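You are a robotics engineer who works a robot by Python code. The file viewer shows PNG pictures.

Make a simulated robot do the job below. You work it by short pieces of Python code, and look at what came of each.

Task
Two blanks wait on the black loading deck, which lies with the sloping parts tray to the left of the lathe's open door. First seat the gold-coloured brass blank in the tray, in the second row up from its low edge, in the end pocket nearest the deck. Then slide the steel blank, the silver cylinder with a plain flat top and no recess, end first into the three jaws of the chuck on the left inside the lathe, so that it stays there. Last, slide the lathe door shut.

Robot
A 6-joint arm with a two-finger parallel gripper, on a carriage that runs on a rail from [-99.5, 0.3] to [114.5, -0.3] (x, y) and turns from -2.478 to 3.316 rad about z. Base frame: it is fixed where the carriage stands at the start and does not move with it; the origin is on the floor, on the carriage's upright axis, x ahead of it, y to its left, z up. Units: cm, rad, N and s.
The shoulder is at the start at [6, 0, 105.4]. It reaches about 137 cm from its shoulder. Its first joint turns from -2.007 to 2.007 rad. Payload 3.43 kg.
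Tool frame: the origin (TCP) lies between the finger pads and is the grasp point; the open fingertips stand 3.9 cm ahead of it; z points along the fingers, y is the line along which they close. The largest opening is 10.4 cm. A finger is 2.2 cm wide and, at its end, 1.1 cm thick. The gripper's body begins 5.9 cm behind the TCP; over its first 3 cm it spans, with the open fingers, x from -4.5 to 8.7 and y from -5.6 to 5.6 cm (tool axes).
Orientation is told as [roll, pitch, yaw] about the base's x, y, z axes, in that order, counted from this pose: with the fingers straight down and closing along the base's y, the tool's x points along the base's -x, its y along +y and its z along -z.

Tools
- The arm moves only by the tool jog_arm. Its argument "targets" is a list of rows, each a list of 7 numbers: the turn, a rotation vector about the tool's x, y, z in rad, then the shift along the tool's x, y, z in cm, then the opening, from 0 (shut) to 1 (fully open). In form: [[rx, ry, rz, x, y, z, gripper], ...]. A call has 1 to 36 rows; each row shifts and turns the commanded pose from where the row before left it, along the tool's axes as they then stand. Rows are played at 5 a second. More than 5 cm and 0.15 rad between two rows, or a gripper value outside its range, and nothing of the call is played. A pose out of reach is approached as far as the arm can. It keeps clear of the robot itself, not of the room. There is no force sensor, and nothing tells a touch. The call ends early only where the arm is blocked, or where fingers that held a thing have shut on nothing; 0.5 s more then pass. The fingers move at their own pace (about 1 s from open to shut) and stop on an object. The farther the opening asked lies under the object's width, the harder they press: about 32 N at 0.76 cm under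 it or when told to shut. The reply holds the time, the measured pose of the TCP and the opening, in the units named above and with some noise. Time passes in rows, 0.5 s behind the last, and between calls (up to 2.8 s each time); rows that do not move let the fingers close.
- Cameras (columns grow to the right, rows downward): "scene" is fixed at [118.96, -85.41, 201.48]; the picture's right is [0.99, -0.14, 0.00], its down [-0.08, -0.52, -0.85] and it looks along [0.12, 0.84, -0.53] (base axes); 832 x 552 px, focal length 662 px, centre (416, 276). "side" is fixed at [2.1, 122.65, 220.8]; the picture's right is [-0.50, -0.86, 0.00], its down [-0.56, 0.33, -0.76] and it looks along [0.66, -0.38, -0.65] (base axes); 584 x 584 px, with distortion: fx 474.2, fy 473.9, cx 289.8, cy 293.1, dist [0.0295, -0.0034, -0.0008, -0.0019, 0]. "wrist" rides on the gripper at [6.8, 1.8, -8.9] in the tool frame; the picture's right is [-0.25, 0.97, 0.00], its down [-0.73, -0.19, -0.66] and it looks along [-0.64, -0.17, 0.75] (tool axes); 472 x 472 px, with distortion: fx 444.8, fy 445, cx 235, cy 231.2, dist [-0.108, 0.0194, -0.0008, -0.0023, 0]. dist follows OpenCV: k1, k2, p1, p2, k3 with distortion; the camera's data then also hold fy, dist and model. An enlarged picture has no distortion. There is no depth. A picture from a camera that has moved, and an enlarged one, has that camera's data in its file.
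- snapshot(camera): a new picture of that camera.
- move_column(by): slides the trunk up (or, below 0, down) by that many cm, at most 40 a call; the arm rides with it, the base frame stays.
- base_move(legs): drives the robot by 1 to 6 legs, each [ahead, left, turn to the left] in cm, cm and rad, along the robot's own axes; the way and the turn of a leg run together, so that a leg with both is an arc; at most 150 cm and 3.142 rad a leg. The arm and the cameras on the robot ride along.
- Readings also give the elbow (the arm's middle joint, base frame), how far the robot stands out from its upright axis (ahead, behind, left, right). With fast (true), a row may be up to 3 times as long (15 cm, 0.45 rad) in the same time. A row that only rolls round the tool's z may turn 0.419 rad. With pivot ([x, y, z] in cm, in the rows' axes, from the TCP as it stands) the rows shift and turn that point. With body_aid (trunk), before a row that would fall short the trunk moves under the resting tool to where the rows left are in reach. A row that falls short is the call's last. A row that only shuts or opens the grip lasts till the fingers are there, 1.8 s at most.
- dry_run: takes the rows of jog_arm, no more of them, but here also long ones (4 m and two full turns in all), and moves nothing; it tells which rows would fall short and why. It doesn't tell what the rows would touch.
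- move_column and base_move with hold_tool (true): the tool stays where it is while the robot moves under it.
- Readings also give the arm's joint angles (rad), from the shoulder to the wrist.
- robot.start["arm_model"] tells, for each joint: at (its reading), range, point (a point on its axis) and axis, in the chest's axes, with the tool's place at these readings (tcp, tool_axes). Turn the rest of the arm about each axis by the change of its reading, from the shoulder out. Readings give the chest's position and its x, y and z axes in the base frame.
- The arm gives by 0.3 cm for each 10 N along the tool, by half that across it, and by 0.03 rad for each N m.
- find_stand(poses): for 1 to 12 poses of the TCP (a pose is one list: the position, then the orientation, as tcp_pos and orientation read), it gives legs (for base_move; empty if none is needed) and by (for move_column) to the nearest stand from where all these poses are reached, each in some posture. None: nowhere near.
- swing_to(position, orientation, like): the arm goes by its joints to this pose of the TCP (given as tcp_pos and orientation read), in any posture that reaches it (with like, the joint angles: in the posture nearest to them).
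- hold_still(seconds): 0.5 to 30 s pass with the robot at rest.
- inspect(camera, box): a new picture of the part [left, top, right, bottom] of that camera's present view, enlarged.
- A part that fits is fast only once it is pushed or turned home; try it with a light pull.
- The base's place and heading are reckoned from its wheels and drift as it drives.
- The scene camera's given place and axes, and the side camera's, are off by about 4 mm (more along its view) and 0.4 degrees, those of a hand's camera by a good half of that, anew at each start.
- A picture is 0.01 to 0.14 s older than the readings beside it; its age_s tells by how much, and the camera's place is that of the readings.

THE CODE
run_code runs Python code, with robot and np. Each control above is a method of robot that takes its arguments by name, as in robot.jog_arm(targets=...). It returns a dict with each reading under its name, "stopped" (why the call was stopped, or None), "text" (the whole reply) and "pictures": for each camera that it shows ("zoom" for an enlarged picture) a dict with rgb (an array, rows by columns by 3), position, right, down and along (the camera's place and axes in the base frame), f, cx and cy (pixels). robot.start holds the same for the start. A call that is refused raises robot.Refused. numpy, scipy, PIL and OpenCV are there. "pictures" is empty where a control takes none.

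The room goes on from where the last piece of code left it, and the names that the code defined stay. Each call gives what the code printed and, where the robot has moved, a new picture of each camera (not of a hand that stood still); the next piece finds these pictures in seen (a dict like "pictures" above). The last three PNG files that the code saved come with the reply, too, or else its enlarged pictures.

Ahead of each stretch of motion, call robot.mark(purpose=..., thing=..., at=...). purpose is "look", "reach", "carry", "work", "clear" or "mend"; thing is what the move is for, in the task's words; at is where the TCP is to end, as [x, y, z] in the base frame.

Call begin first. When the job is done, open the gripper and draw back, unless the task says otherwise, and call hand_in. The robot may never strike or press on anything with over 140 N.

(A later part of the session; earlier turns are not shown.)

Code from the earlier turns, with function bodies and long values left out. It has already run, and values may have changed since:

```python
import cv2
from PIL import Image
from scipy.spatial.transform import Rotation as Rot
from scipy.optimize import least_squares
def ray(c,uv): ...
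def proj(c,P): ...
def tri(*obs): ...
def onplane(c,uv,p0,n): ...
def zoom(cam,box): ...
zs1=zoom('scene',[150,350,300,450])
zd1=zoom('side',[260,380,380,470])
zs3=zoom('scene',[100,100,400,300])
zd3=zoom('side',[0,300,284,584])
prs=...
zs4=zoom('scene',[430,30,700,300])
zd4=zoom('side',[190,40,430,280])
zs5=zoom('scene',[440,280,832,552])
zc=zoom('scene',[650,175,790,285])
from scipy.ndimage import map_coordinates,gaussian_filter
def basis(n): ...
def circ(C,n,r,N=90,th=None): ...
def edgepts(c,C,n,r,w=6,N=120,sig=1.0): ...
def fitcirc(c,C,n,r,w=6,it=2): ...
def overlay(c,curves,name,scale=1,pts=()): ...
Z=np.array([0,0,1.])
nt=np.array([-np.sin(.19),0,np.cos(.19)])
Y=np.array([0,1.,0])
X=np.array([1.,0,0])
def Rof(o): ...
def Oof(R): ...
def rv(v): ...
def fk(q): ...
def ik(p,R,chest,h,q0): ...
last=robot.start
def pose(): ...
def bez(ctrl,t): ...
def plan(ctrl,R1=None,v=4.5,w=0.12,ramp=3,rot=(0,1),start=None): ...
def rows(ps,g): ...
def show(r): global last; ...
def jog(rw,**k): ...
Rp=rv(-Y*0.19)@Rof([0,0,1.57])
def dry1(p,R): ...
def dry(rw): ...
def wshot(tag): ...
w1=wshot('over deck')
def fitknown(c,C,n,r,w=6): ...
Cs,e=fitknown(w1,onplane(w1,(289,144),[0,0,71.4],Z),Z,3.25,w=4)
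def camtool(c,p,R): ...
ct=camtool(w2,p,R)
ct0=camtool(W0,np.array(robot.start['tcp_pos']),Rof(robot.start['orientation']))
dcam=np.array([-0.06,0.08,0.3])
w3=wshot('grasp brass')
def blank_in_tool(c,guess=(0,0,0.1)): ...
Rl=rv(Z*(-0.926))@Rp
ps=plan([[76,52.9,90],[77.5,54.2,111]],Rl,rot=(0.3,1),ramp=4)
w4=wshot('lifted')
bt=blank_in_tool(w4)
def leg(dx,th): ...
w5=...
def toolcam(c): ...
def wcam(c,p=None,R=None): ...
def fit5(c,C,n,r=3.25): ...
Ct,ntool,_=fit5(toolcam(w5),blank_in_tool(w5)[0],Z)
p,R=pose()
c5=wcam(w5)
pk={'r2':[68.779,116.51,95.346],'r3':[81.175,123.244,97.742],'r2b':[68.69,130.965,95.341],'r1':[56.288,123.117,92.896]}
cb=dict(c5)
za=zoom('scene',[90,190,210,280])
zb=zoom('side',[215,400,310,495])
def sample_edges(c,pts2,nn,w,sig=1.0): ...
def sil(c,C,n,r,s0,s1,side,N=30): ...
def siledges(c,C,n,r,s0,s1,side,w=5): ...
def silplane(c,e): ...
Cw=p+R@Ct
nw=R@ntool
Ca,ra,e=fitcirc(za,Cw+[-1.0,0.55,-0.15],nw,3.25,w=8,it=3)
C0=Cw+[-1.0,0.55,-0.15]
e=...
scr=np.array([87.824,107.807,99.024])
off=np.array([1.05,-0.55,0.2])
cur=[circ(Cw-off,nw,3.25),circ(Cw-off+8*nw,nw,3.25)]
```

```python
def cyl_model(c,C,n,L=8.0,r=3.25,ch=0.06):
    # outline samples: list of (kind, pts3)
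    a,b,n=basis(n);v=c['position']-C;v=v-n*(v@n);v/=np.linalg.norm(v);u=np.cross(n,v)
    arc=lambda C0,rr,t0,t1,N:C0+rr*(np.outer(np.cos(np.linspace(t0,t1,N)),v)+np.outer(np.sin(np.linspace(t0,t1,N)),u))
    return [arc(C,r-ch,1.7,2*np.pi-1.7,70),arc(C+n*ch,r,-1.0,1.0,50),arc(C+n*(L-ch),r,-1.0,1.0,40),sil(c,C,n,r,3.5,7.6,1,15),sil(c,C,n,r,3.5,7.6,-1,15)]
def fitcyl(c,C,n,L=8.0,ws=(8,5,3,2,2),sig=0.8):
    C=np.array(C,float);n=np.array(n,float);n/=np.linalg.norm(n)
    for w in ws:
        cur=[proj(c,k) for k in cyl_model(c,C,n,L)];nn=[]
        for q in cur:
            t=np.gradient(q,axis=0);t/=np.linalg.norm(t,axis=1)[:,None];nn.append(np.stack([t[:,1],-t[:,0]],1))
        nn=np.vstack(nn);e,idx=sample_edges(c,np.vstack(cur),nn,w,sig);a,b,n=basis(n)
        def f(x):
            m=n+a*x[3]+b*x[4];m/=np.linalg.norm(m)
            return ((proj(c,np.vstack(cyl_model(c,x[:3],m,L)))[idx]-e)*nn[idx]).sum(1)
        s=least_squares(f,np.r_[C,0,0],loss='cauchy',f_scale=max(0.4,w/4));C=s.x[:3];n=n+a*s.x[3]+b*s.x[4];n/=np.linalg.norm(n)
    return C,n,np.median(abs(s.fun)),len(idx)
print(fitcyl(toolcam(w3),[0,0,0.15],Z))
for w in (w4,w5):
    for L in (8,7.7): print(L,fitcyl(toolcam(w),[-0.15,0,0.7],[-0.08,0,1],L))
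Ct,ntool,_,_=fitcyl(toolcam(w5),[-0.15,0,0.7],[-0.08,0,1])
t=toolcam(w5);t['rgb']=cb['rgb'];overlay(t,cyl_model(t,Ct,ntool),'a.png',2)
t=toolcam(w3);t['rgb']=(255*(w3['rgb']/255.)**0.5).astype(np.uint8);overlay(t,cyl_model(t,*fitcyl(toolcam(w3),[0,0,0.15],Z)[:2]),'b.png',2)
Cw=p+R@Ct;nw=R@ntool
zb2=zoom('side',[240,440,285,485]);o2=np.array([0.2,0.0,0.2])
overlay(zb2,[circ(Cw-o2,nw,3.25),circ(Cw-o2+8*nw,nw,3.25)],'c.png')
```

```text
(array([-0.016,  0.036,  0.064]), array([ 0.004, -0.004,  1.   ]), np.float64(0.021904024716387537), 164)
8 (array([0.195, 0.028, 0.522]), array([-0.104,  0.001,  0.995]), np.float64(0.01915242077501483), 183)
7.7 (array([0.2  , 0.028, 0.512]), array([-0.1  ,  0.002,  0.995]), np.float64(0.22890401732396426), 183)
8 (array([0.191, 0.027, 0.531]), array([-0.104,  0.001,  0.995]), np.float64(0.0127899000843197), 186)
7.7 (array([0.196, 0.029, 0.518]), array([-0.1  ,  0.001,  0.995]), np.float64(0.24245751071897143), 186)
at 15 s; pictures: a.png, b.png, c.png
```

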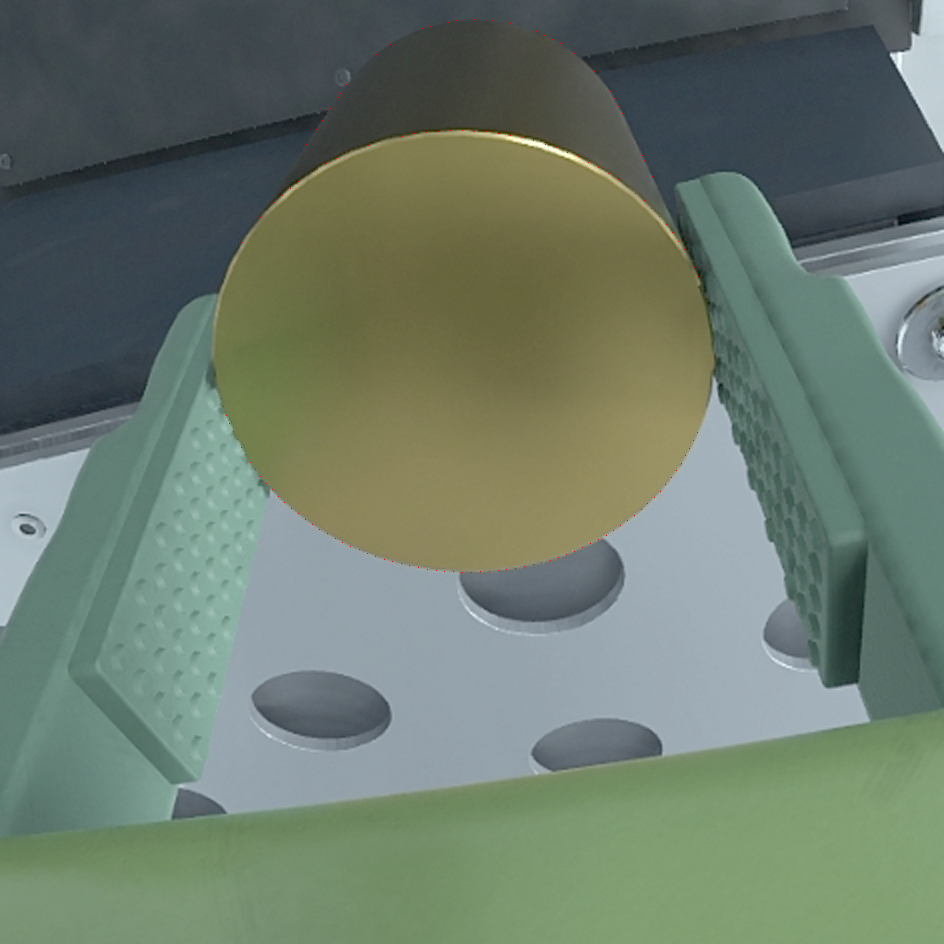

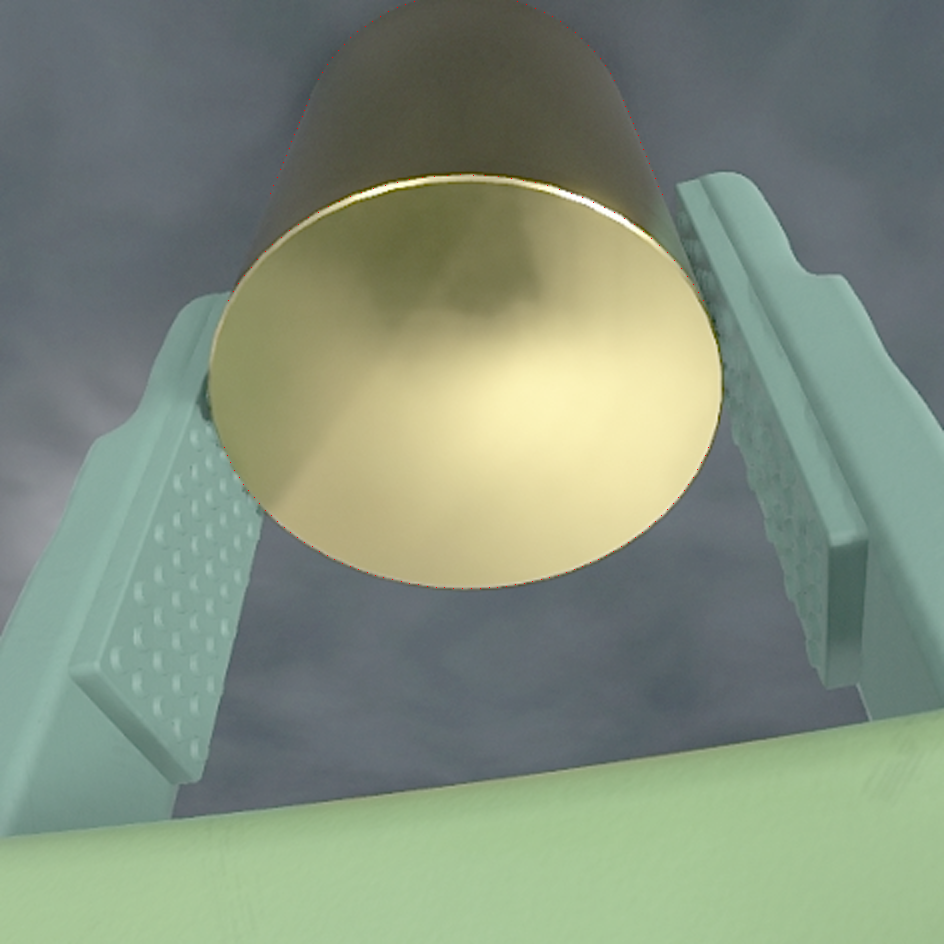

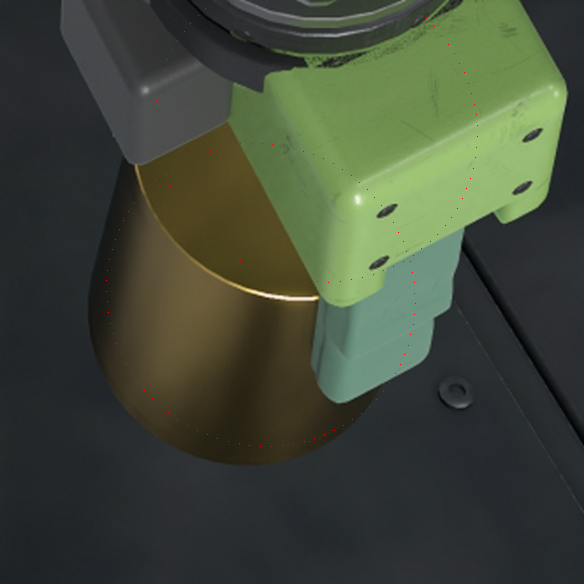

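```python
ex=np.array([118.659-68.779,116.695-116.51,104.915-95.346])/4;ey=np.array([68.678-68.779,145.461-116.51,0])/2
ntr=np.cross(ex,ey);ntr/=np.linalg.norm(ntr);print(ex,ey,ntr)
def pocket(i,j): return (i-2)*ex+(j+(0.463 if i%2 else 0))*ey
def hand_mask(c,Ct,ntool):
    m=np.zeros((472,472),np.uint8)
    for poly in ([(0,418),(472,354),(472,472),(0,472)],[(0,310),(45,215),(90,147),(115,145),(137,245),(103,390),(85,410),(0,420)],[(337,90),(375,84),(425,137),(472,215),(472,360),(410,345),(355,200)]):
        cv2.fillPoly(m,[np.array(poly,np.int32)],1)
    q=proj(toolcam(c),np.vstack([circ(Ct,ntool,3.25),circ(Ct+8*ntool,ntool,3.25)]));cv2.fillConvexPoly(m,cv2.convexHull(q.astype(np.int32)),1)
    return cv2.dilate(m,np.ones((9,9),np.uint8))
def fit_edges(c,model,x0,mask=None,ws=(4,2,2),prior=None,sig=0.8):
    x=np.array(x0,float)
    for w in ws:
        cur=[proj(c,k) for k in model(x)];nn=[]
        for q in cur:
            t=np.gradient(q,axis=0);t/=np.linalg.norm(t,axis=1)[:,None];nn.append(np.stack([t[:,1],-t[:,0]],1))
        nn=np.vstack(nn);Q=np.vstack(cur);e,idx=sample_edges(c,Q,nn,w,sig);idx=np.array(idx)
        if mask is not None:
            k=mask[Q[idx,1].astype(int),Q[idx,0].astype(int)]==0;e=e[k];idx=idx[k]
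        def f(x):
            r=((proj(c,np.vstack(model(x)))[idx]-e)*nn[idx]).sum(1);fs=max(.4,w/4)
            r=np.sign(r)*fs*np.sqrt(np.log1p((r/fs)**2))
            return r if prior is None else np.r_[r,prior(x)]
        s=least_squares(f,x);x=s.x
    return x,np.median(abs(s.fun)),len(idx)
def tray_model(c,ids):
    def m(x):
        Rr=rv(x[3:6]);n=Rr@ntr;out=[]
        for ij in ids:
            C=x[:3]+Rr@pocket(*ij);v=c['position']-C;v=v-n*(v@n);v/=np.linalg.norm(v);u=np.cross(n,v)
            for C0,t in ((C,np.linspace(-1.5,1.5,30)),(C-n*x[7],np.linspace(2.0,2*np.pi-2.0,24))):
                out.append(C0+x[6]*(np.outer(np.cos(t),v)+np.outer(np.sin(t),u)))
        return out
    return m
m=tray_model(c5,[(2,0),(3,0),(2,1),(1,0),(4,1)])
xt,e,n=fit_edges(c5,m,[69.7,115.8,95.5,0,0,0,3.48,.6],hand_mask(w5,Ct,ntool),prior=lambda x:x[3:6]/0.005);print(xt,e,n)
overlay(cb,m(xt),'a.png',2)
PK=xt[:3];nP=rv(xt[3:6])@ntr;print(nP)
def align(R,a,b):
    v=np.cross(a,b);s=np.linalg.norm(v);return rv(v/s*np.arctan2(s,a@b))@R
p,R=pose();Rins=align(R,R@ntool,-nP);Bt=Ct+8*ntool
ph=PK+1.5*nP-Rins@Bt;print(ph,Oof(Rins))
ps=plan([[66.5,108,110],ph+4*nP,ph],Rins,v=3,ramp=4)
for q in ps[::2]+[ps[-1]]: print(q[0],((q[0]+q[1]@Bt)-PK)@nP,ik(*q,np.array(last['chest position']),1.716,last['joint angles'])[:2])
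print(dry(rows(ps,0)))
```

```text
[12.47   0.046  2.392] [-0.05  14.476  0.   ] [-0.188 -0.001  0.982]
[ 69.869 116.017  95.29    0.001  -0.002  -0.002   3.549   0.726] 0.032569505824948886 121
[-0.191 -0.002  0.982]
[ 67.991 116.247 105.121] [-0.193  0.099  1.543]
[ 64.07  94.33 111.  ] 8.072549774405685 (array([ 0.152,  0.706,  0.   ,  1.48 , -0.229,  0.967,  0.132]), np.float64(1.4956556762652098e-14))
[ 64.302  95.648 110.902] 7.9283973015905 (array([ 0.155,  0.725,  0.   ,  1.441, -0.226,  0.99 ,  0.124]), np.float64(2.1683762932346462e-14))
[ 64.972  99.605 110.587] 7.476652588237804 (array([ 0.161,  0.786,  0.   ,  1.312, -0.216,  1.069,  0.1  ]), np.float64(4.3935137240883106e-14))
[ 65.812 104.88  110.057] 6.778983624248845 (array([ 0.168,  0.881,  0.   ,  1.111, -0.205,  1.197,  0.068]), np.float64(1.0338156004285406e-10))
[ 66.611 110.12  109.223] 5.795833958187851 (array([ 0.175,  0.997,  0.   ,  0.862, -0.197,  1.354,  0.035]), np.float64(1.6460222320774962e-10))
[ 67.404 114.767 107.539] 3.9861332794141826 (array([ 0.18 ,  1.147,  0.   ,  0.545, -0.194,  1.539, -0.003]), np.float64(1.2918412310779183e-12))
[ 67.926 116.226 105.449] 1.8345047582557001 (array([ 0.184,  1.225,  0.   ,  0.403, -0.194,  1.609, -0.02 ]), np.float64(2.1863420344176178e-10))
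[ 67.991 116.247 105.121] 1.4999999999999998 (array([ 0.185,  1.226,  0.   ,  0.406, -0.195,  1.605, -0.019]), np.float64(1.2178444281799277e-10))
every row is in reach
at 15 s; pictures: scene, wrist, side, a.png
```

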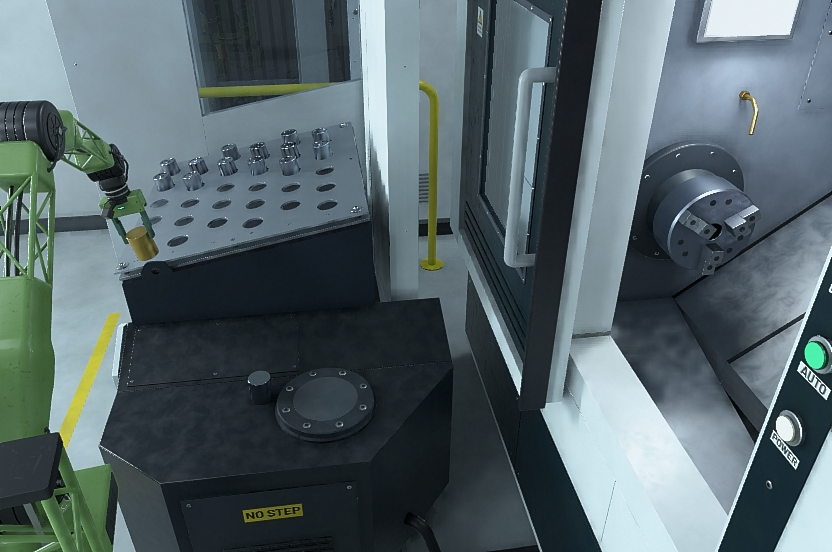

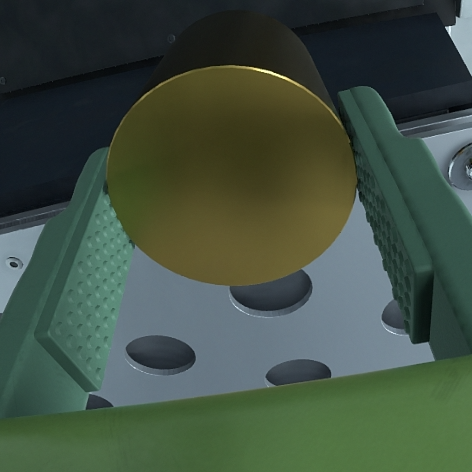

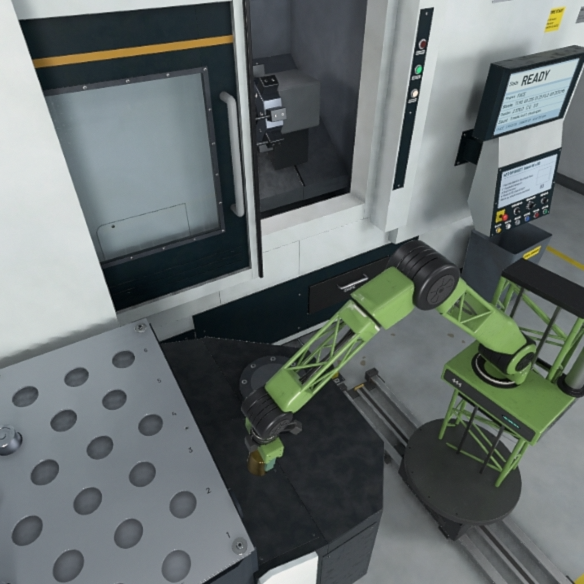

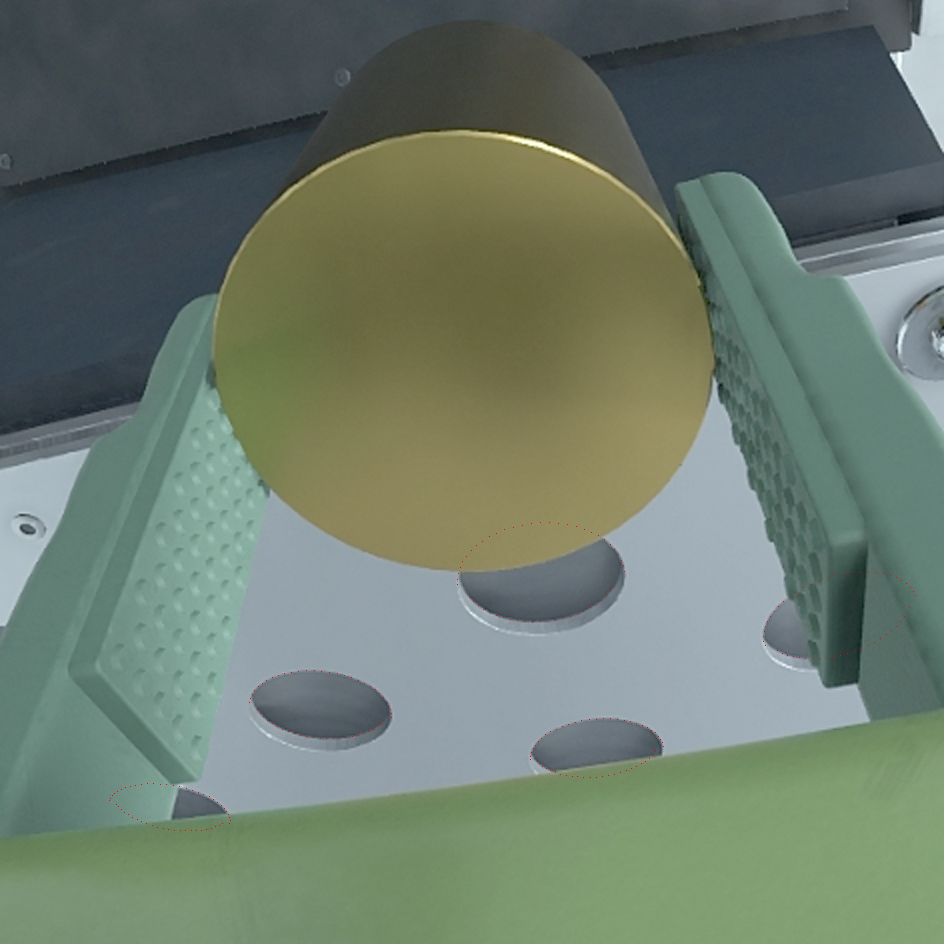

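```python
zp_s0=zoom('scene',[140,200,215,260]);zp_d0=zoom('side',[155,475,210,530])
Rins=rv(X*0.012)@Rins
ph=PK+1.5*nP-Rins@Bt
ps=plan([[66.5,108,109.5],ph+3*nP+[0,-.5,0],ph],Rins,v=3,ramp=4)
jog(rows(ps,0))
w6=wshot('hover pocket');c6=wcam(w6)
Ct,ntool,e,_=fitcyl(toolcam(w6),Ct,ntool);print(Ct,ntool,e);Bt=Ct+8*ntool
p,R=pose();print('bottom',p+R@Bt-PK,'axis',R@ntool)
m=tray_model(c6,[(2,1),(2,2),(3,1),(3,2),(1,1),(1,2),(3,0),(1,0)])
x6,e,n=fit_edges(c6,m,xt,hand_mask(w6,Ct,ntool),ws=(6,3,2),prior=lambda x:np.r_[(x[3:6]-xt[3:6])/0.002,(x[6:]-xt[6:])/0.002]);print(x6,e,n)
overlay(c6,m(x6),'a.png',2)
zp_s=zoom('scene',[140,200,215,260]);zp_d=zoom('side',[155,475,210,530])
Image.fromarray(zp_s['rgb']).save('b.png');Image.fromarray(zp_d['rgb']).save('c.png')
```

```text
{'stopped': None, 'time': 18.1, 'tcp_pos': [68.25, 116.23, 104.99], 'orientation': [-0.193, 0.085, 1.543], 'grip_width': 6.43, 'joint angles': [0.187, 1.203, 0.0, 0.461, -0.194, 1.559, -0.01], 'robot x, y, heading': [60.71, -0.46, 1.721], 'chest position': [60.35, -0.09, 105.33]}
[0.112 0.001 0.983] [-0.128  0.004  0.992] 0.23485769916211932
bottom [0.061 0.333 0.896] axis [ 0.187  0.04  -0.982]
[ 69.827 116.103  95.208   0.002  -0.003  -0.002   3.548   0.726] 0.03984215612929386 87
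at 18 s; pictures: scene, wrist, side, a.png, b.png, c.png
```

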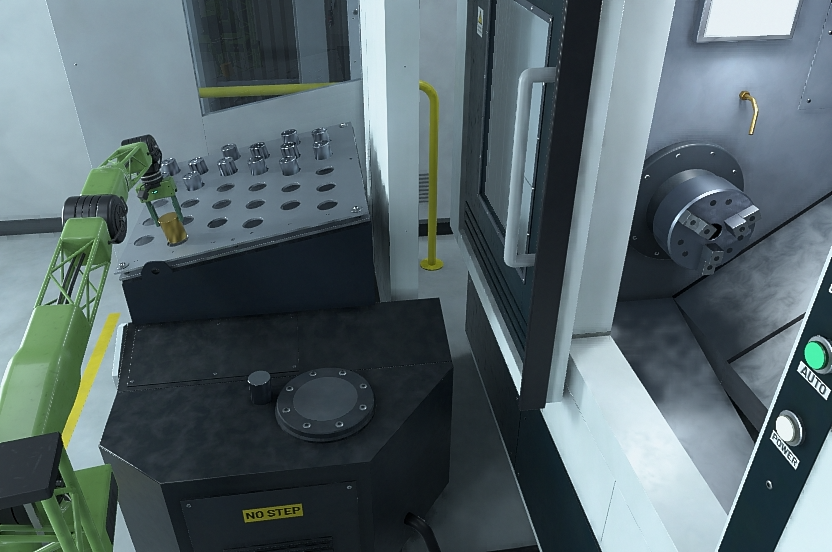

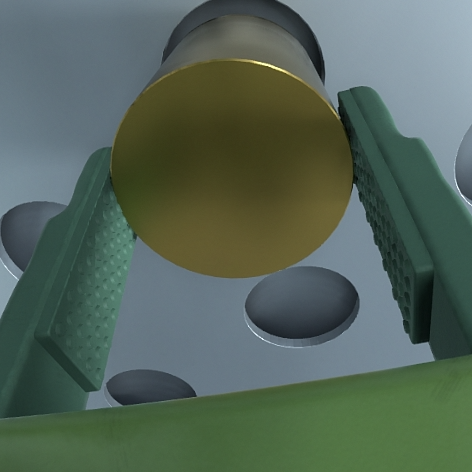

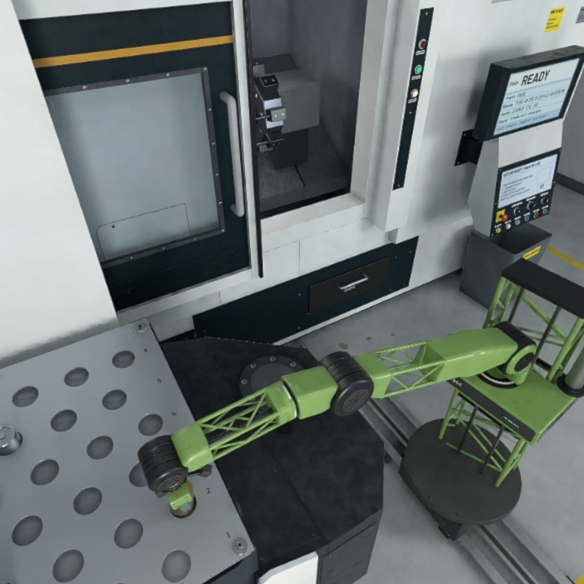

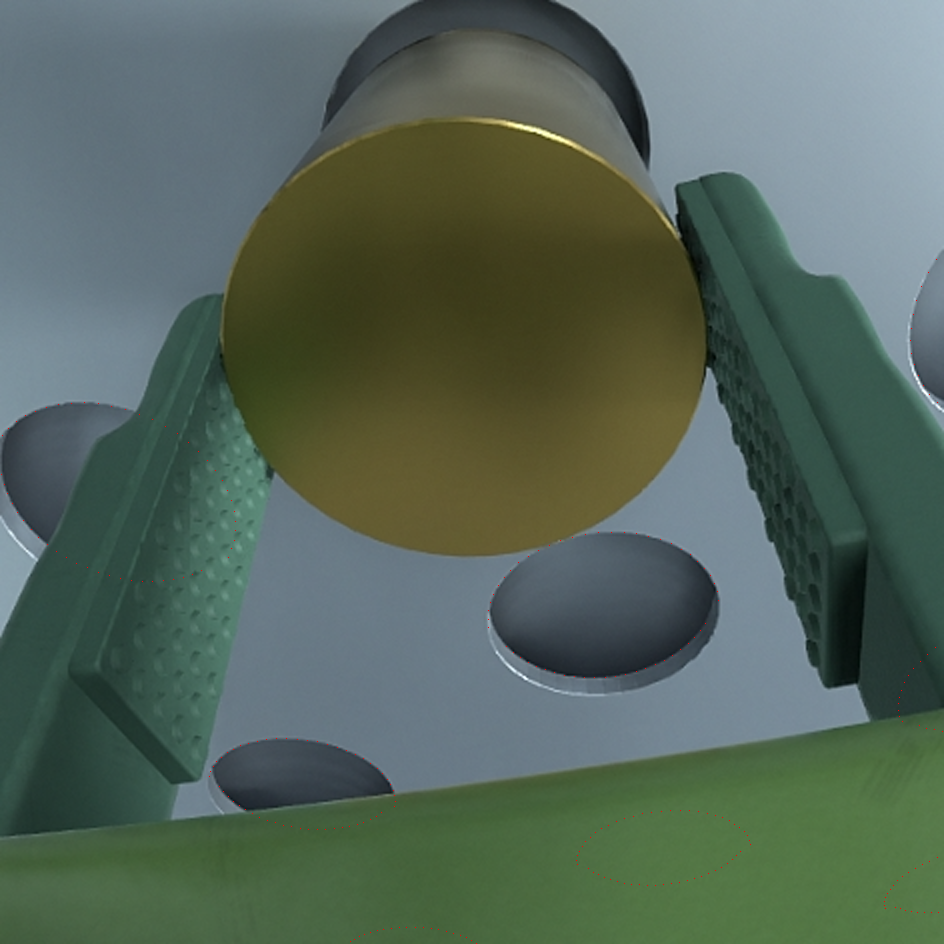

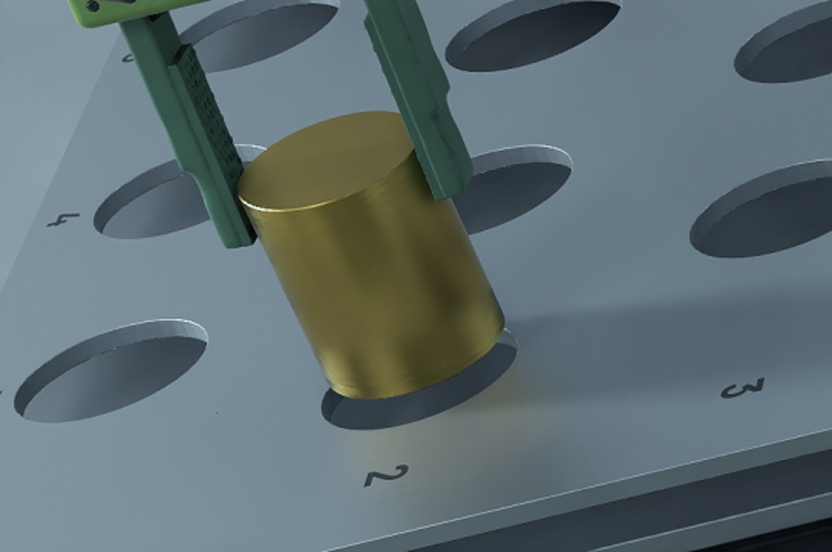

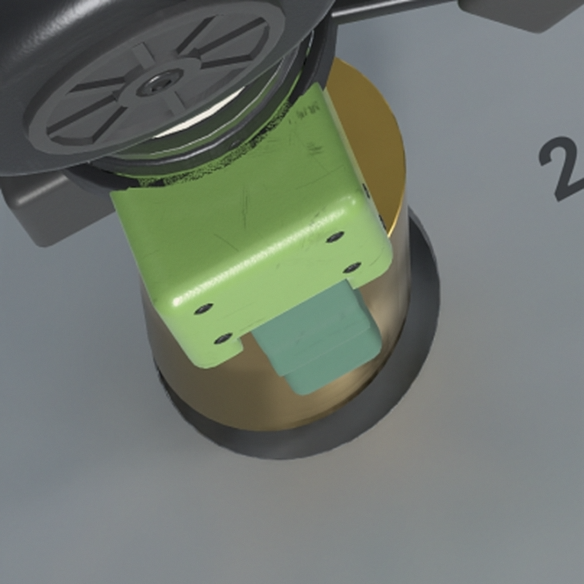

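```python
for g,gn in [(Ct,ntool),([0.2,0.03,0.9],[-0.12,0,1]),([0.25,0.03,0.85],[-0.13,0,1])]:
    print(fitcyl(toolcam(w6),g,gn,ws=(3,2,1.5,1.5)))
Ct,ntool,e,_=fitcyl(toolcam(w6),[0.25,0.03,0.85],[-0.13,0,1],ws=(3,2,1.5,1.5));Bt=Ct+8*ntool
t=toolcam(w6);overlay(t,cyl_model(t,Ct,ntool),'a.png',2)
m=tray_model(c6,[(2,0),(2,1),(3,1),(3,0),(1,0)])
x6,e,n=fit_edges(c6,m,x6,hand_mask(w6,Ct,ntool),ws=(3,2),prior=lambda x:np.r_[(x[3:6]-xt[3:6])/0.002,(x[6:]-xt[6:])/0.002]);print(x6,e,n)
def toolpose(c):
    t=toolcam(c);A=np.stack([c['right'],c['down'],c['along']],1)@np.stack([t['right'],t['down'],t['along']],1).T
    A=Rot.from_matrix(A).as_matrix();return wcam(c)['position']-A@t['position'],A
p,R=toolpose(w6);print(p,Oof(R))
PK=x6[:3];nP=rv(x6[3:6])@ntr
d=p+R@Bt-PK;print('height',d@nP,'lateral',d-nP*(d@nP),'axis',R@ntool+nP)
for c,c0,nm in ((zp_s,zp_s0,'b.png'),(zp_d,zp_d0,'c.png')):
    mm=tray_model(c0,[(2,0)]);g=np.r_[[68.6,116.06,95.31] if nm=='b.png' else [68.9,116.6,95.37],0,0,0,3.55,.726]
    xx,e,n=fit_edges(c0,mm,g,ws=(10,5,3),prior=lambda x:np.r_[(x[:3]-g[:3])/0.3,(x[3:]-g[3:])/0.0001],sig=1.5);o=xx[:3]-PK;print(o,e)
    overlay(c,[circ(PK+o,nP,3.55),circ(p+R@Ct+o,R@ntool,3.25),circ(p+R@Bt+o,R@ntool,3.25)],nm)
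```

```text
(array([ 0.114, -0.   ,  0.983]), array([-0.128,  0.005,  0.992]), np.float64(0.24926026429799797), 167)
(array([0.114, 0.001, 0.982]), array([-0.128,  0.005,  0.992]), np.float64(0.2503981005543383), 168)
(array([0.173, 0.028, 0.948]), array([-0.136,  0.   ,  0.991]), np.float64(0.24059016913970616), 154)
[ 69.796 116.135  95.177   0.002  -0.004  -0.004   3.549   0.726] 0.2132423391833685 102
[ 68.123 116.312 104.956] [-0.191  0.085  1.543]
height 0.9984887485228395 lateral [0.177 0.305 0.035] axis [-0.004  0.046  0.   ]
[-1.165 -0.084  0.133] 0.22235233424590098
[-0.89   0.461  0.393] 0.21949650125065528
at 18 s; pictures: a.png, b.png, c.png
```

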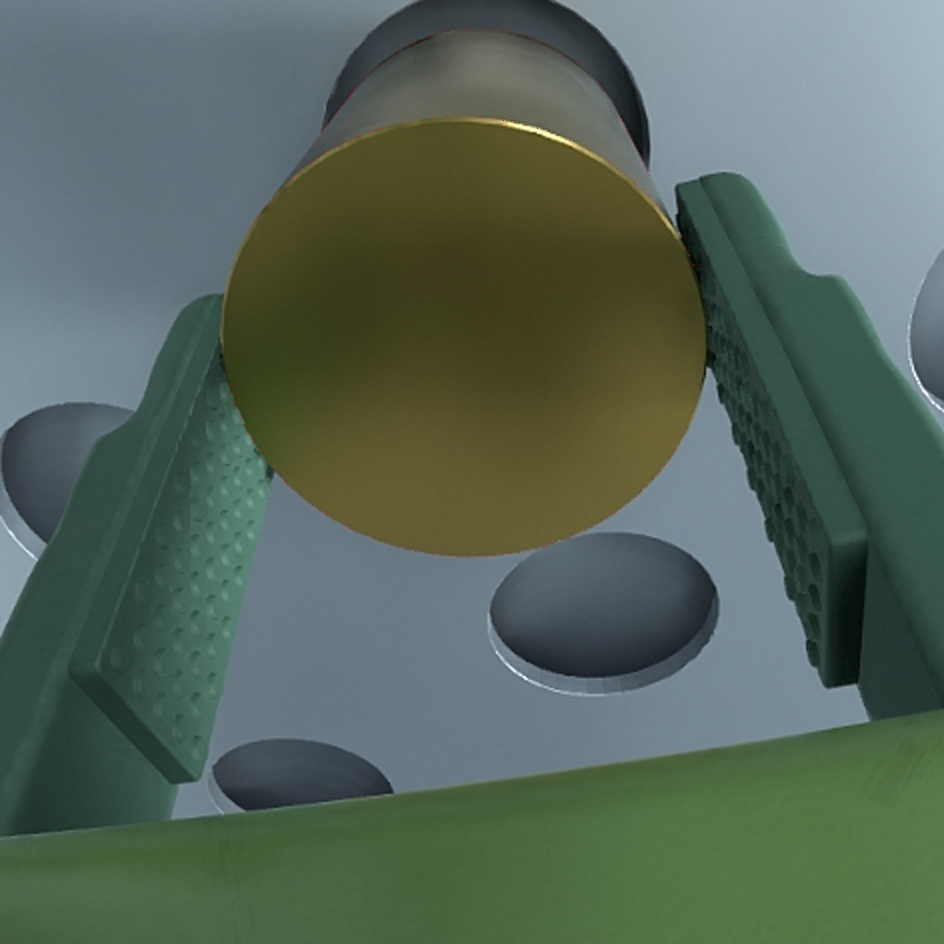

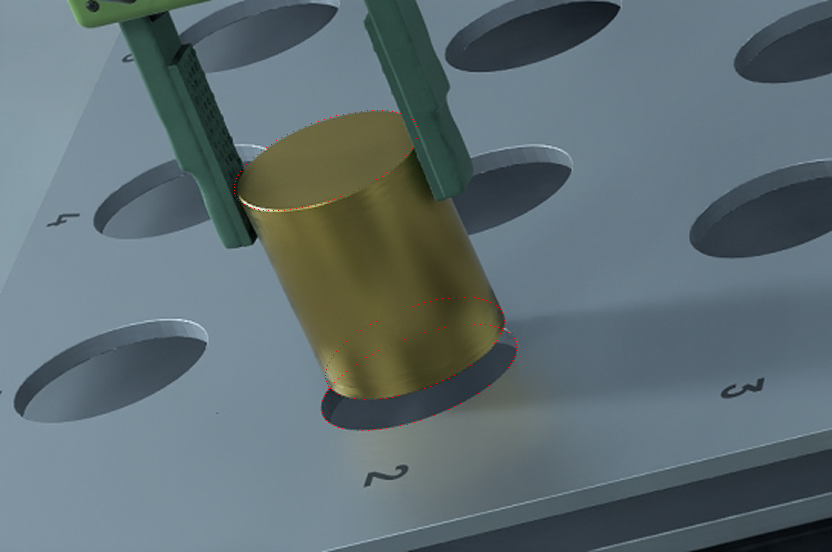

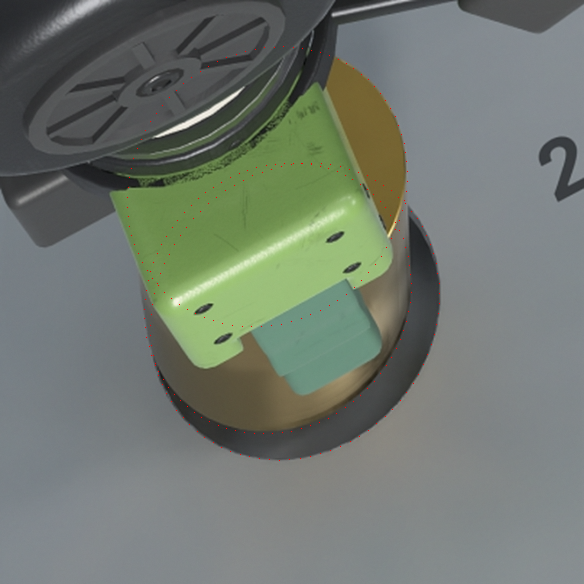

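```python
B0=p+R@Bt;lat=d-nP*(d@nP);h0=d@nP
Rn=rv(-X*0.03)@R;print(Rn@ntool+nP)
ps=[(p,R)]
for fl,fr,h in [(.5,.2,.85),(1,.5,.5),(1,.8,0),(1,1,-.7),(1,1,-1.4),(1,1,-2.1),(1,1,-2.65),(1,1,-2.95)]:
    Rk=rv(-X*0.03*fr)@R;ps.append((PK+lat*(1-fl)+nP*h-Rk@Bt,Rk))
rw=rows(ps,0);t=dry(rw);print(t)
robot.mark(purpose='carry',thing='brass blank',at=[float(v) for v in ps[-1][0]])
if t.startswith('every'):
    jog(rw)
    w7=wshot('seated');print(fitcyl(toolcam(w7),Ct,ntool))
    Ct7,n7,_,_=fitcyl(toolcam(w7),Ct,ntool);p,R=toolpose(w7);d=p+R@(Ct7+8*n7)-PK;print('height',d@nP,'lateral',d-nP*(d@nP),'axis',R@n7+nP)
    zp_s=zoom('scene',[140,200,215,260]);zp_d=zoom('side',[155,475,210,530])
```

```text
[-0.004  0.016 -0.001]
every row is in reach
{'stopped': None, 'time': 20.0, 'tcp_pos': [68.53, 116.06, 101.55], 'orientation': [-0.196, 0.119, 1.542], 'grip_width': 6.43, 'joint angles': [0.188, 1.239, 0.0, 0.452, -0.199, 1.566, -0.016], 'robot x, y, heading': [60.71, -0.46, 1.721], 'chest position': [60.35, -0.14, 105.36]}
(array([ 0.1  , -0.001,  1.157]), array([-0.143,  0.006,  0.99 ]), np.float64(0.24825743874728104), 165)
height -2.696845905881818 lateral [ 0.002 -0.136  0.   ] axis [-0.006  0.019 -0.001]
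at 20 s; pictures: scene, wrist, side, 089_zoom.png, 090_zoom.png
```

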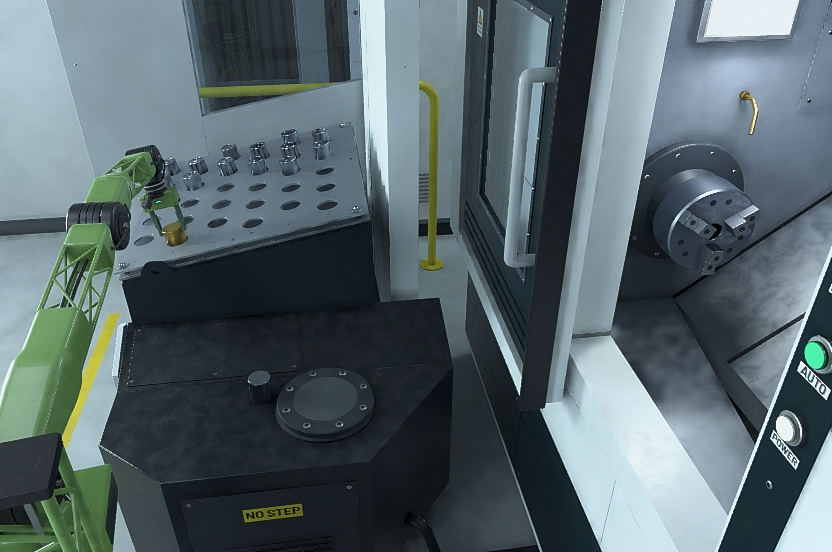

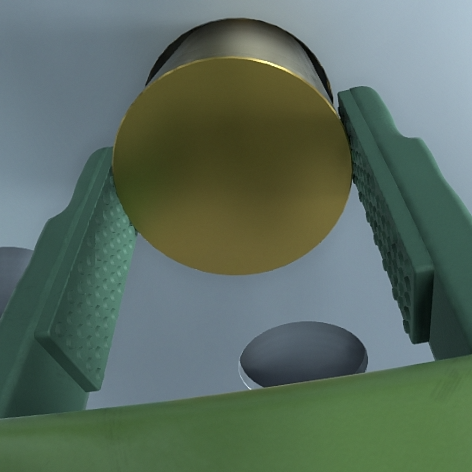

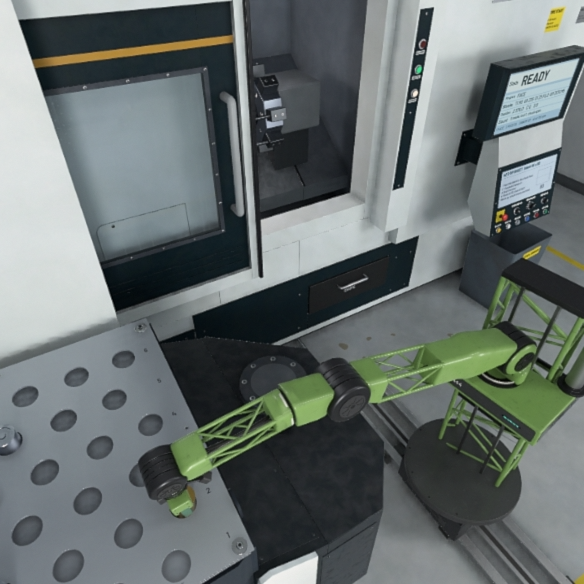

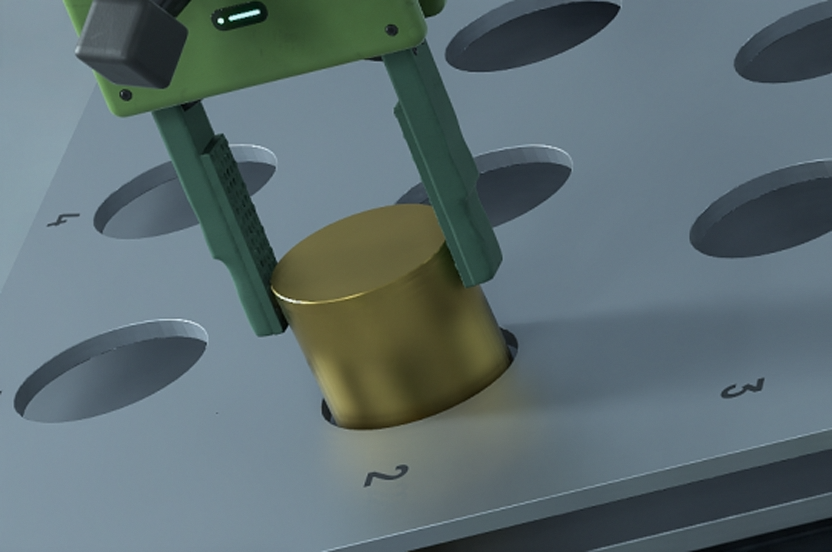

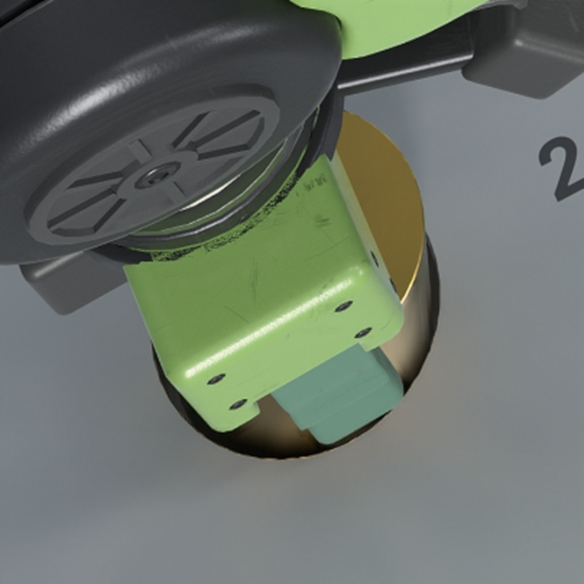

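```python
zt1=zoom('side',[245,55,345,155]);zt2=zoom('side',[250,120,360,230]);zt3=zoom('scene',[590,260,832,460])
for z,nm in((zt1,'a.png'),(zt2,'b.png'),(zt3,'c.png')):
    im=(255*(z['rgb']/255.)**0.65).astype(np.uint8)
    if nm!='c.png': im=cv2.resize(im,None,fx=1.5,fy=1.5,interpolation=cv2.INTER_CUBIC)
    Image.fromarray(im).save(nm)
```

```text
at 20 s; pictures: a.png, b.png, c.png
```

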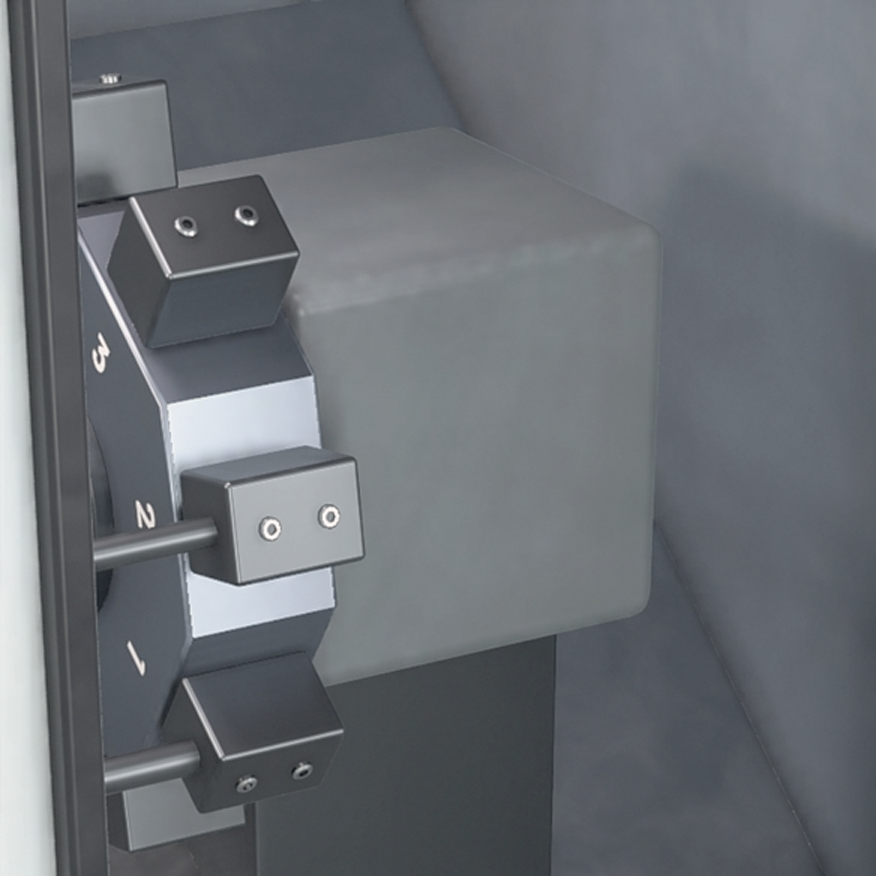

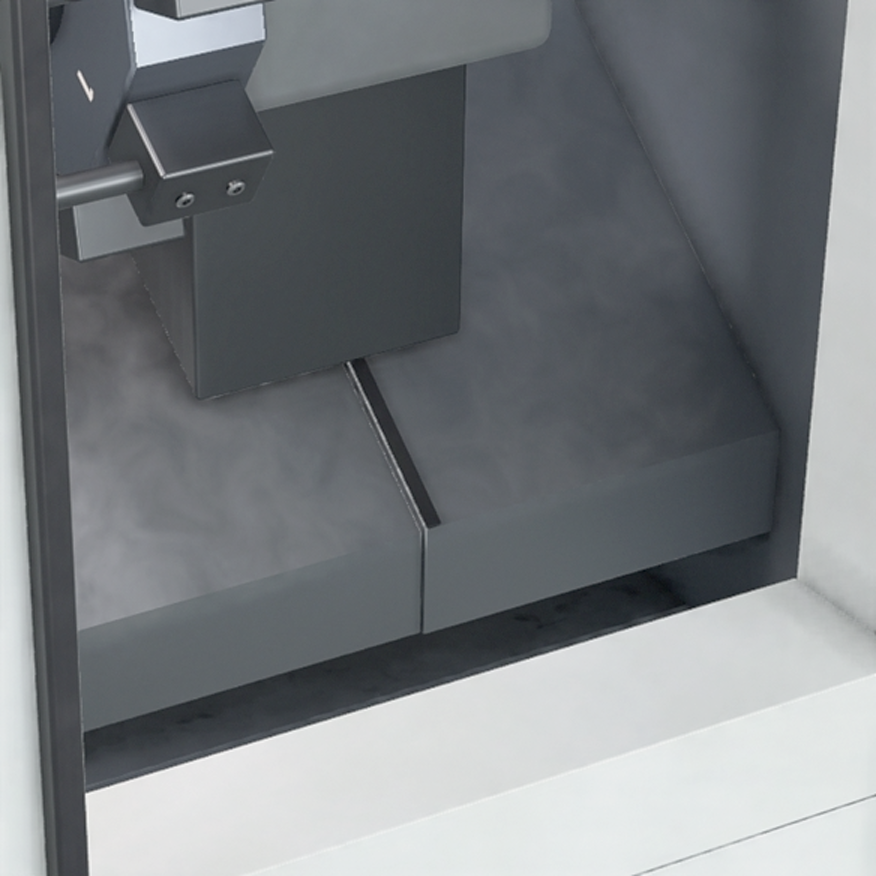

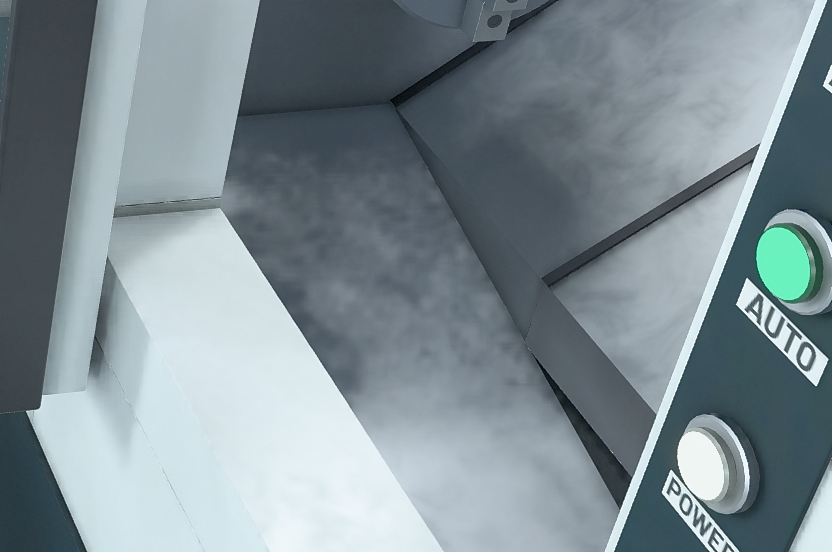

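```python
def adj(c,x):
    d=dict(c);Rr=rv(x[3:]);d['position']=c['position']+x[:3]
    for k in('right','down','along'): d[k]=Rr@c[k]
    return d
pairs=[((zs1,(178,427.5)),(zd1,(450,329.5)),[75.97,52.92,71.62],.15),((zs1,(603.5,154)),(zd1,(111.5,240.5)),onplane(wcam(w1),proj(w1,Cs)[0],[0,0,71.6],Z),.3),
((zs1,(752.5,331)),(zd1,(171,153)),[103.7,60.85,66.85],.4),((zs3,prs['r2'][0]),(zd3,prs['r2'][1]),[69.83,116.1,95.2],.4),
((zs1,(362,130)),(zd1,(73.5,511)),None,0),((zs3,prs['r6'][0]),(zd3,prs['r6'][1]),None,0),((zs3,prs['r2c'][0]),(zd3,prs['r2c'][1]),None,0),((zs3,prs['r6b'][0]),(zd3,prs['r6b'][1]),None,0),
((zs5,(704,415)),(zd4,(535,177)),None,0),((zs5,(392,408)),(zd4,(265.5,486)),None,0),((zs5,(737,301)),(zd4,(546,130)),None,0),((zs5,(797,153)),(zd4,(556,74)),None,0)]
yaw_room=-0.0028;Xr=rv(Z*yaw_room)@X;Yr=rv(Z*yaw_room)@Y
lines=[(0,zs4,(630,0),(523,551),Z),(0,zs4,(529,0),(441,551),Z),(0,zt3,(221,209),(442,551),Yr),(1,zd4,(152,0),(177,570),Z),(1,zd4,(421,0),(390,369),Z),(1,zd4,(172,434),(390,369.5),Yr)]
def fba(x):
    r=[x[:3]/.4,x[3:6]/.005,x[6:9]/.4,x[9:12]/.005];Ps=[]
    for (a,ua),(b,ub),K,sg in pairs:
        A,B=adj(a,x[:6]),adj(b,x[6:]);o1,d1=ray(A,ua);o2,d2=ray(B,ub);m=np.cross(d1,d2);m/=np.linalg.norm(m)
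        r.append([(o1-o2)@m/.12]);P,_=tri((A,ua),(B,ub));Ps.append(P)
        if K is not None: r.append((P-K)/sg)
    r.append([(Ps[5]-Ps[3])@Yr/.1,(Ps[6]-Ps[3])@Xr/.1,(Ps[6]-Ps[3])[2]/.08,(Ps[0]-Ps[1])[2]/.05])
    for k,c,u1,u2,dv in lines:
        A=adj(c,x[6*k:6*k+6]);m=np.cross(ray(A,u1)[1],ray(A,u2)[1]);r.append([m@dv/np.linalg.norm(m)/.003])
    return np.concatenate(r)
sb=least_squares(fba,np.zeros(12));xS,xD=sb.x[:6],sb.x[6:];print(xS,xD,np.abs(sb.fun).max())
sc=lambda c:adj(c,xS);sd=lambda c:adj(c,xD)
def yline(c,uv):
    o,d=ray(c,uv);m=np.cross(d,Yr);return m,m@o
def meet(l1,l2): return np.linalg.solve(np.array([l1[0],l2[0],Y]),[l1[1],l2[1],0])
E=meet(yline(sc(zt3),(600,348)),yline(sd(zt2),(250/1.5,578/1.5)));print('bed edge',E)
E2=meet(yline(sc(zt3),(580,411)),yline(sd(zt2),(250/1.5,683/1.5)));print('bed edge low',E2)
print('wall end',onplane(sc(zt3),(391,101),E,Xr),'seam',onplane(sc(zt3),(546,283),E,Xr),onplane(sd(zt2),(428/1.5,527/1.5),E,Xr),'right wall',onplane(sd(zt2),(778/1.5,428/1.5),E,Xr))
uvc=proj(zc,[231.98,75,107.85])[0]
A1=meet(yline(sc(zc),uvc),yline(sd(zt1),(150/1.5,767/1.5)));print('axis if bar 1 on axis',A1,onplane(sc(zc),uvc,A1,Xr),onplane(sd(zt1),(195/1.5,757/1.5),A1,Xr))
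for yy in (50,55,60,65):
    C=onplane(sc(zc),uvc,[0,yy,0],Y);print(C,'bar1',onplane(sd(zt1),(195/1.5,757/1.5),C,Xr),'bar2',onplane(sd(zt1),(212/1.5,533/1.5),C-X*3,Xr))
zf=zoom('scene',[620,130,800,290])
fb=[(198,163),(307,89),(425,81),(501,145),(232,425),(155,371)]
for yy in (70,75,80,85):
    Pq=np.array([onplane(sc(zf),q,[0,yy,0],Y) for q in fb])[:,[0,2]];s=least_squares(lambda p:np.linalg.norm(Pq-p[:2],axis=1)-p[2],[220,115,15]);print('flange',yy,s.x)
HT=tri((sc(zs4),(337,95)),(sd(zd4),(100,146)));HB=tri((sc(zs4),(305,470)),(sd(zd4),(122,415)));print(HT,HB,tri((sc(zs5),(197,264)),(sd(zd4),(175,576))))
ST=tri((sc(zs1),(603.5,154)),(sd(zd1),(111.5,240.5)));print(ST,tri((sc(zs3),prs['r2'][0]),(sd(zd3),prs['r2'][1])))
```

```text
[ 0.529 -0.002  0.348 -0.001 -0.002 -0.002] [ 0.154 -0.132 -0.188 -0.    -0.004 -0.005] 1.5318970075487992
bed edge [228.107   0.     82.058]
bed edge low [229.926   0.     71.865]
wall end [228.33   79.492  82.13 ] seam [228.235  45.642  82.186] [228.049 -20.608  82.121] right wall [227.956 -53.976  82.138]
axis if bar 1 on axis [218.89    0.    119.743] [219.043  54.869 119.743] [218.914   8.559 119.716]
[215.588  50.    122.592] bar1 [215.477  10.367 121.316] bar2 [212.477  10.377 135.51 ]
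[219.136  55.    119.666] bar1 [219.006   8.511 119.673] bar2 [216.006   8.494 134.081]
[222.684  60.    116.741] bar1 [222.535   6.654 118.029] bar2 [219.535   6.612 132.653]
[226.233  65.    113.815] bar1 [226.064   4.798 116.386] bar2 [223.064   4.729 131.224]
flange 70 [218.64  120.136  15.864]
flange 75 [221.83  117.508  16.375]
flange 80 [225.02  114.879  16.885]
flange 85 [228.21  112.251  17.396]
(array([163.663,  51.652, 163.401]), [0.3, 0.3]) (array([163.808,  51.45 , 118.048]), [0.19, 0.19]) (array([166.702,  41.373,  76.63 ]), [0.16, 0.16])
(array([95.615, 70.675, 71.572]), [0.02, 0.02]) (array([ 69.801, 116.107,  95.302]), [0.04, 0.04])
at 20 s; pictures: 095_zoom.png
```

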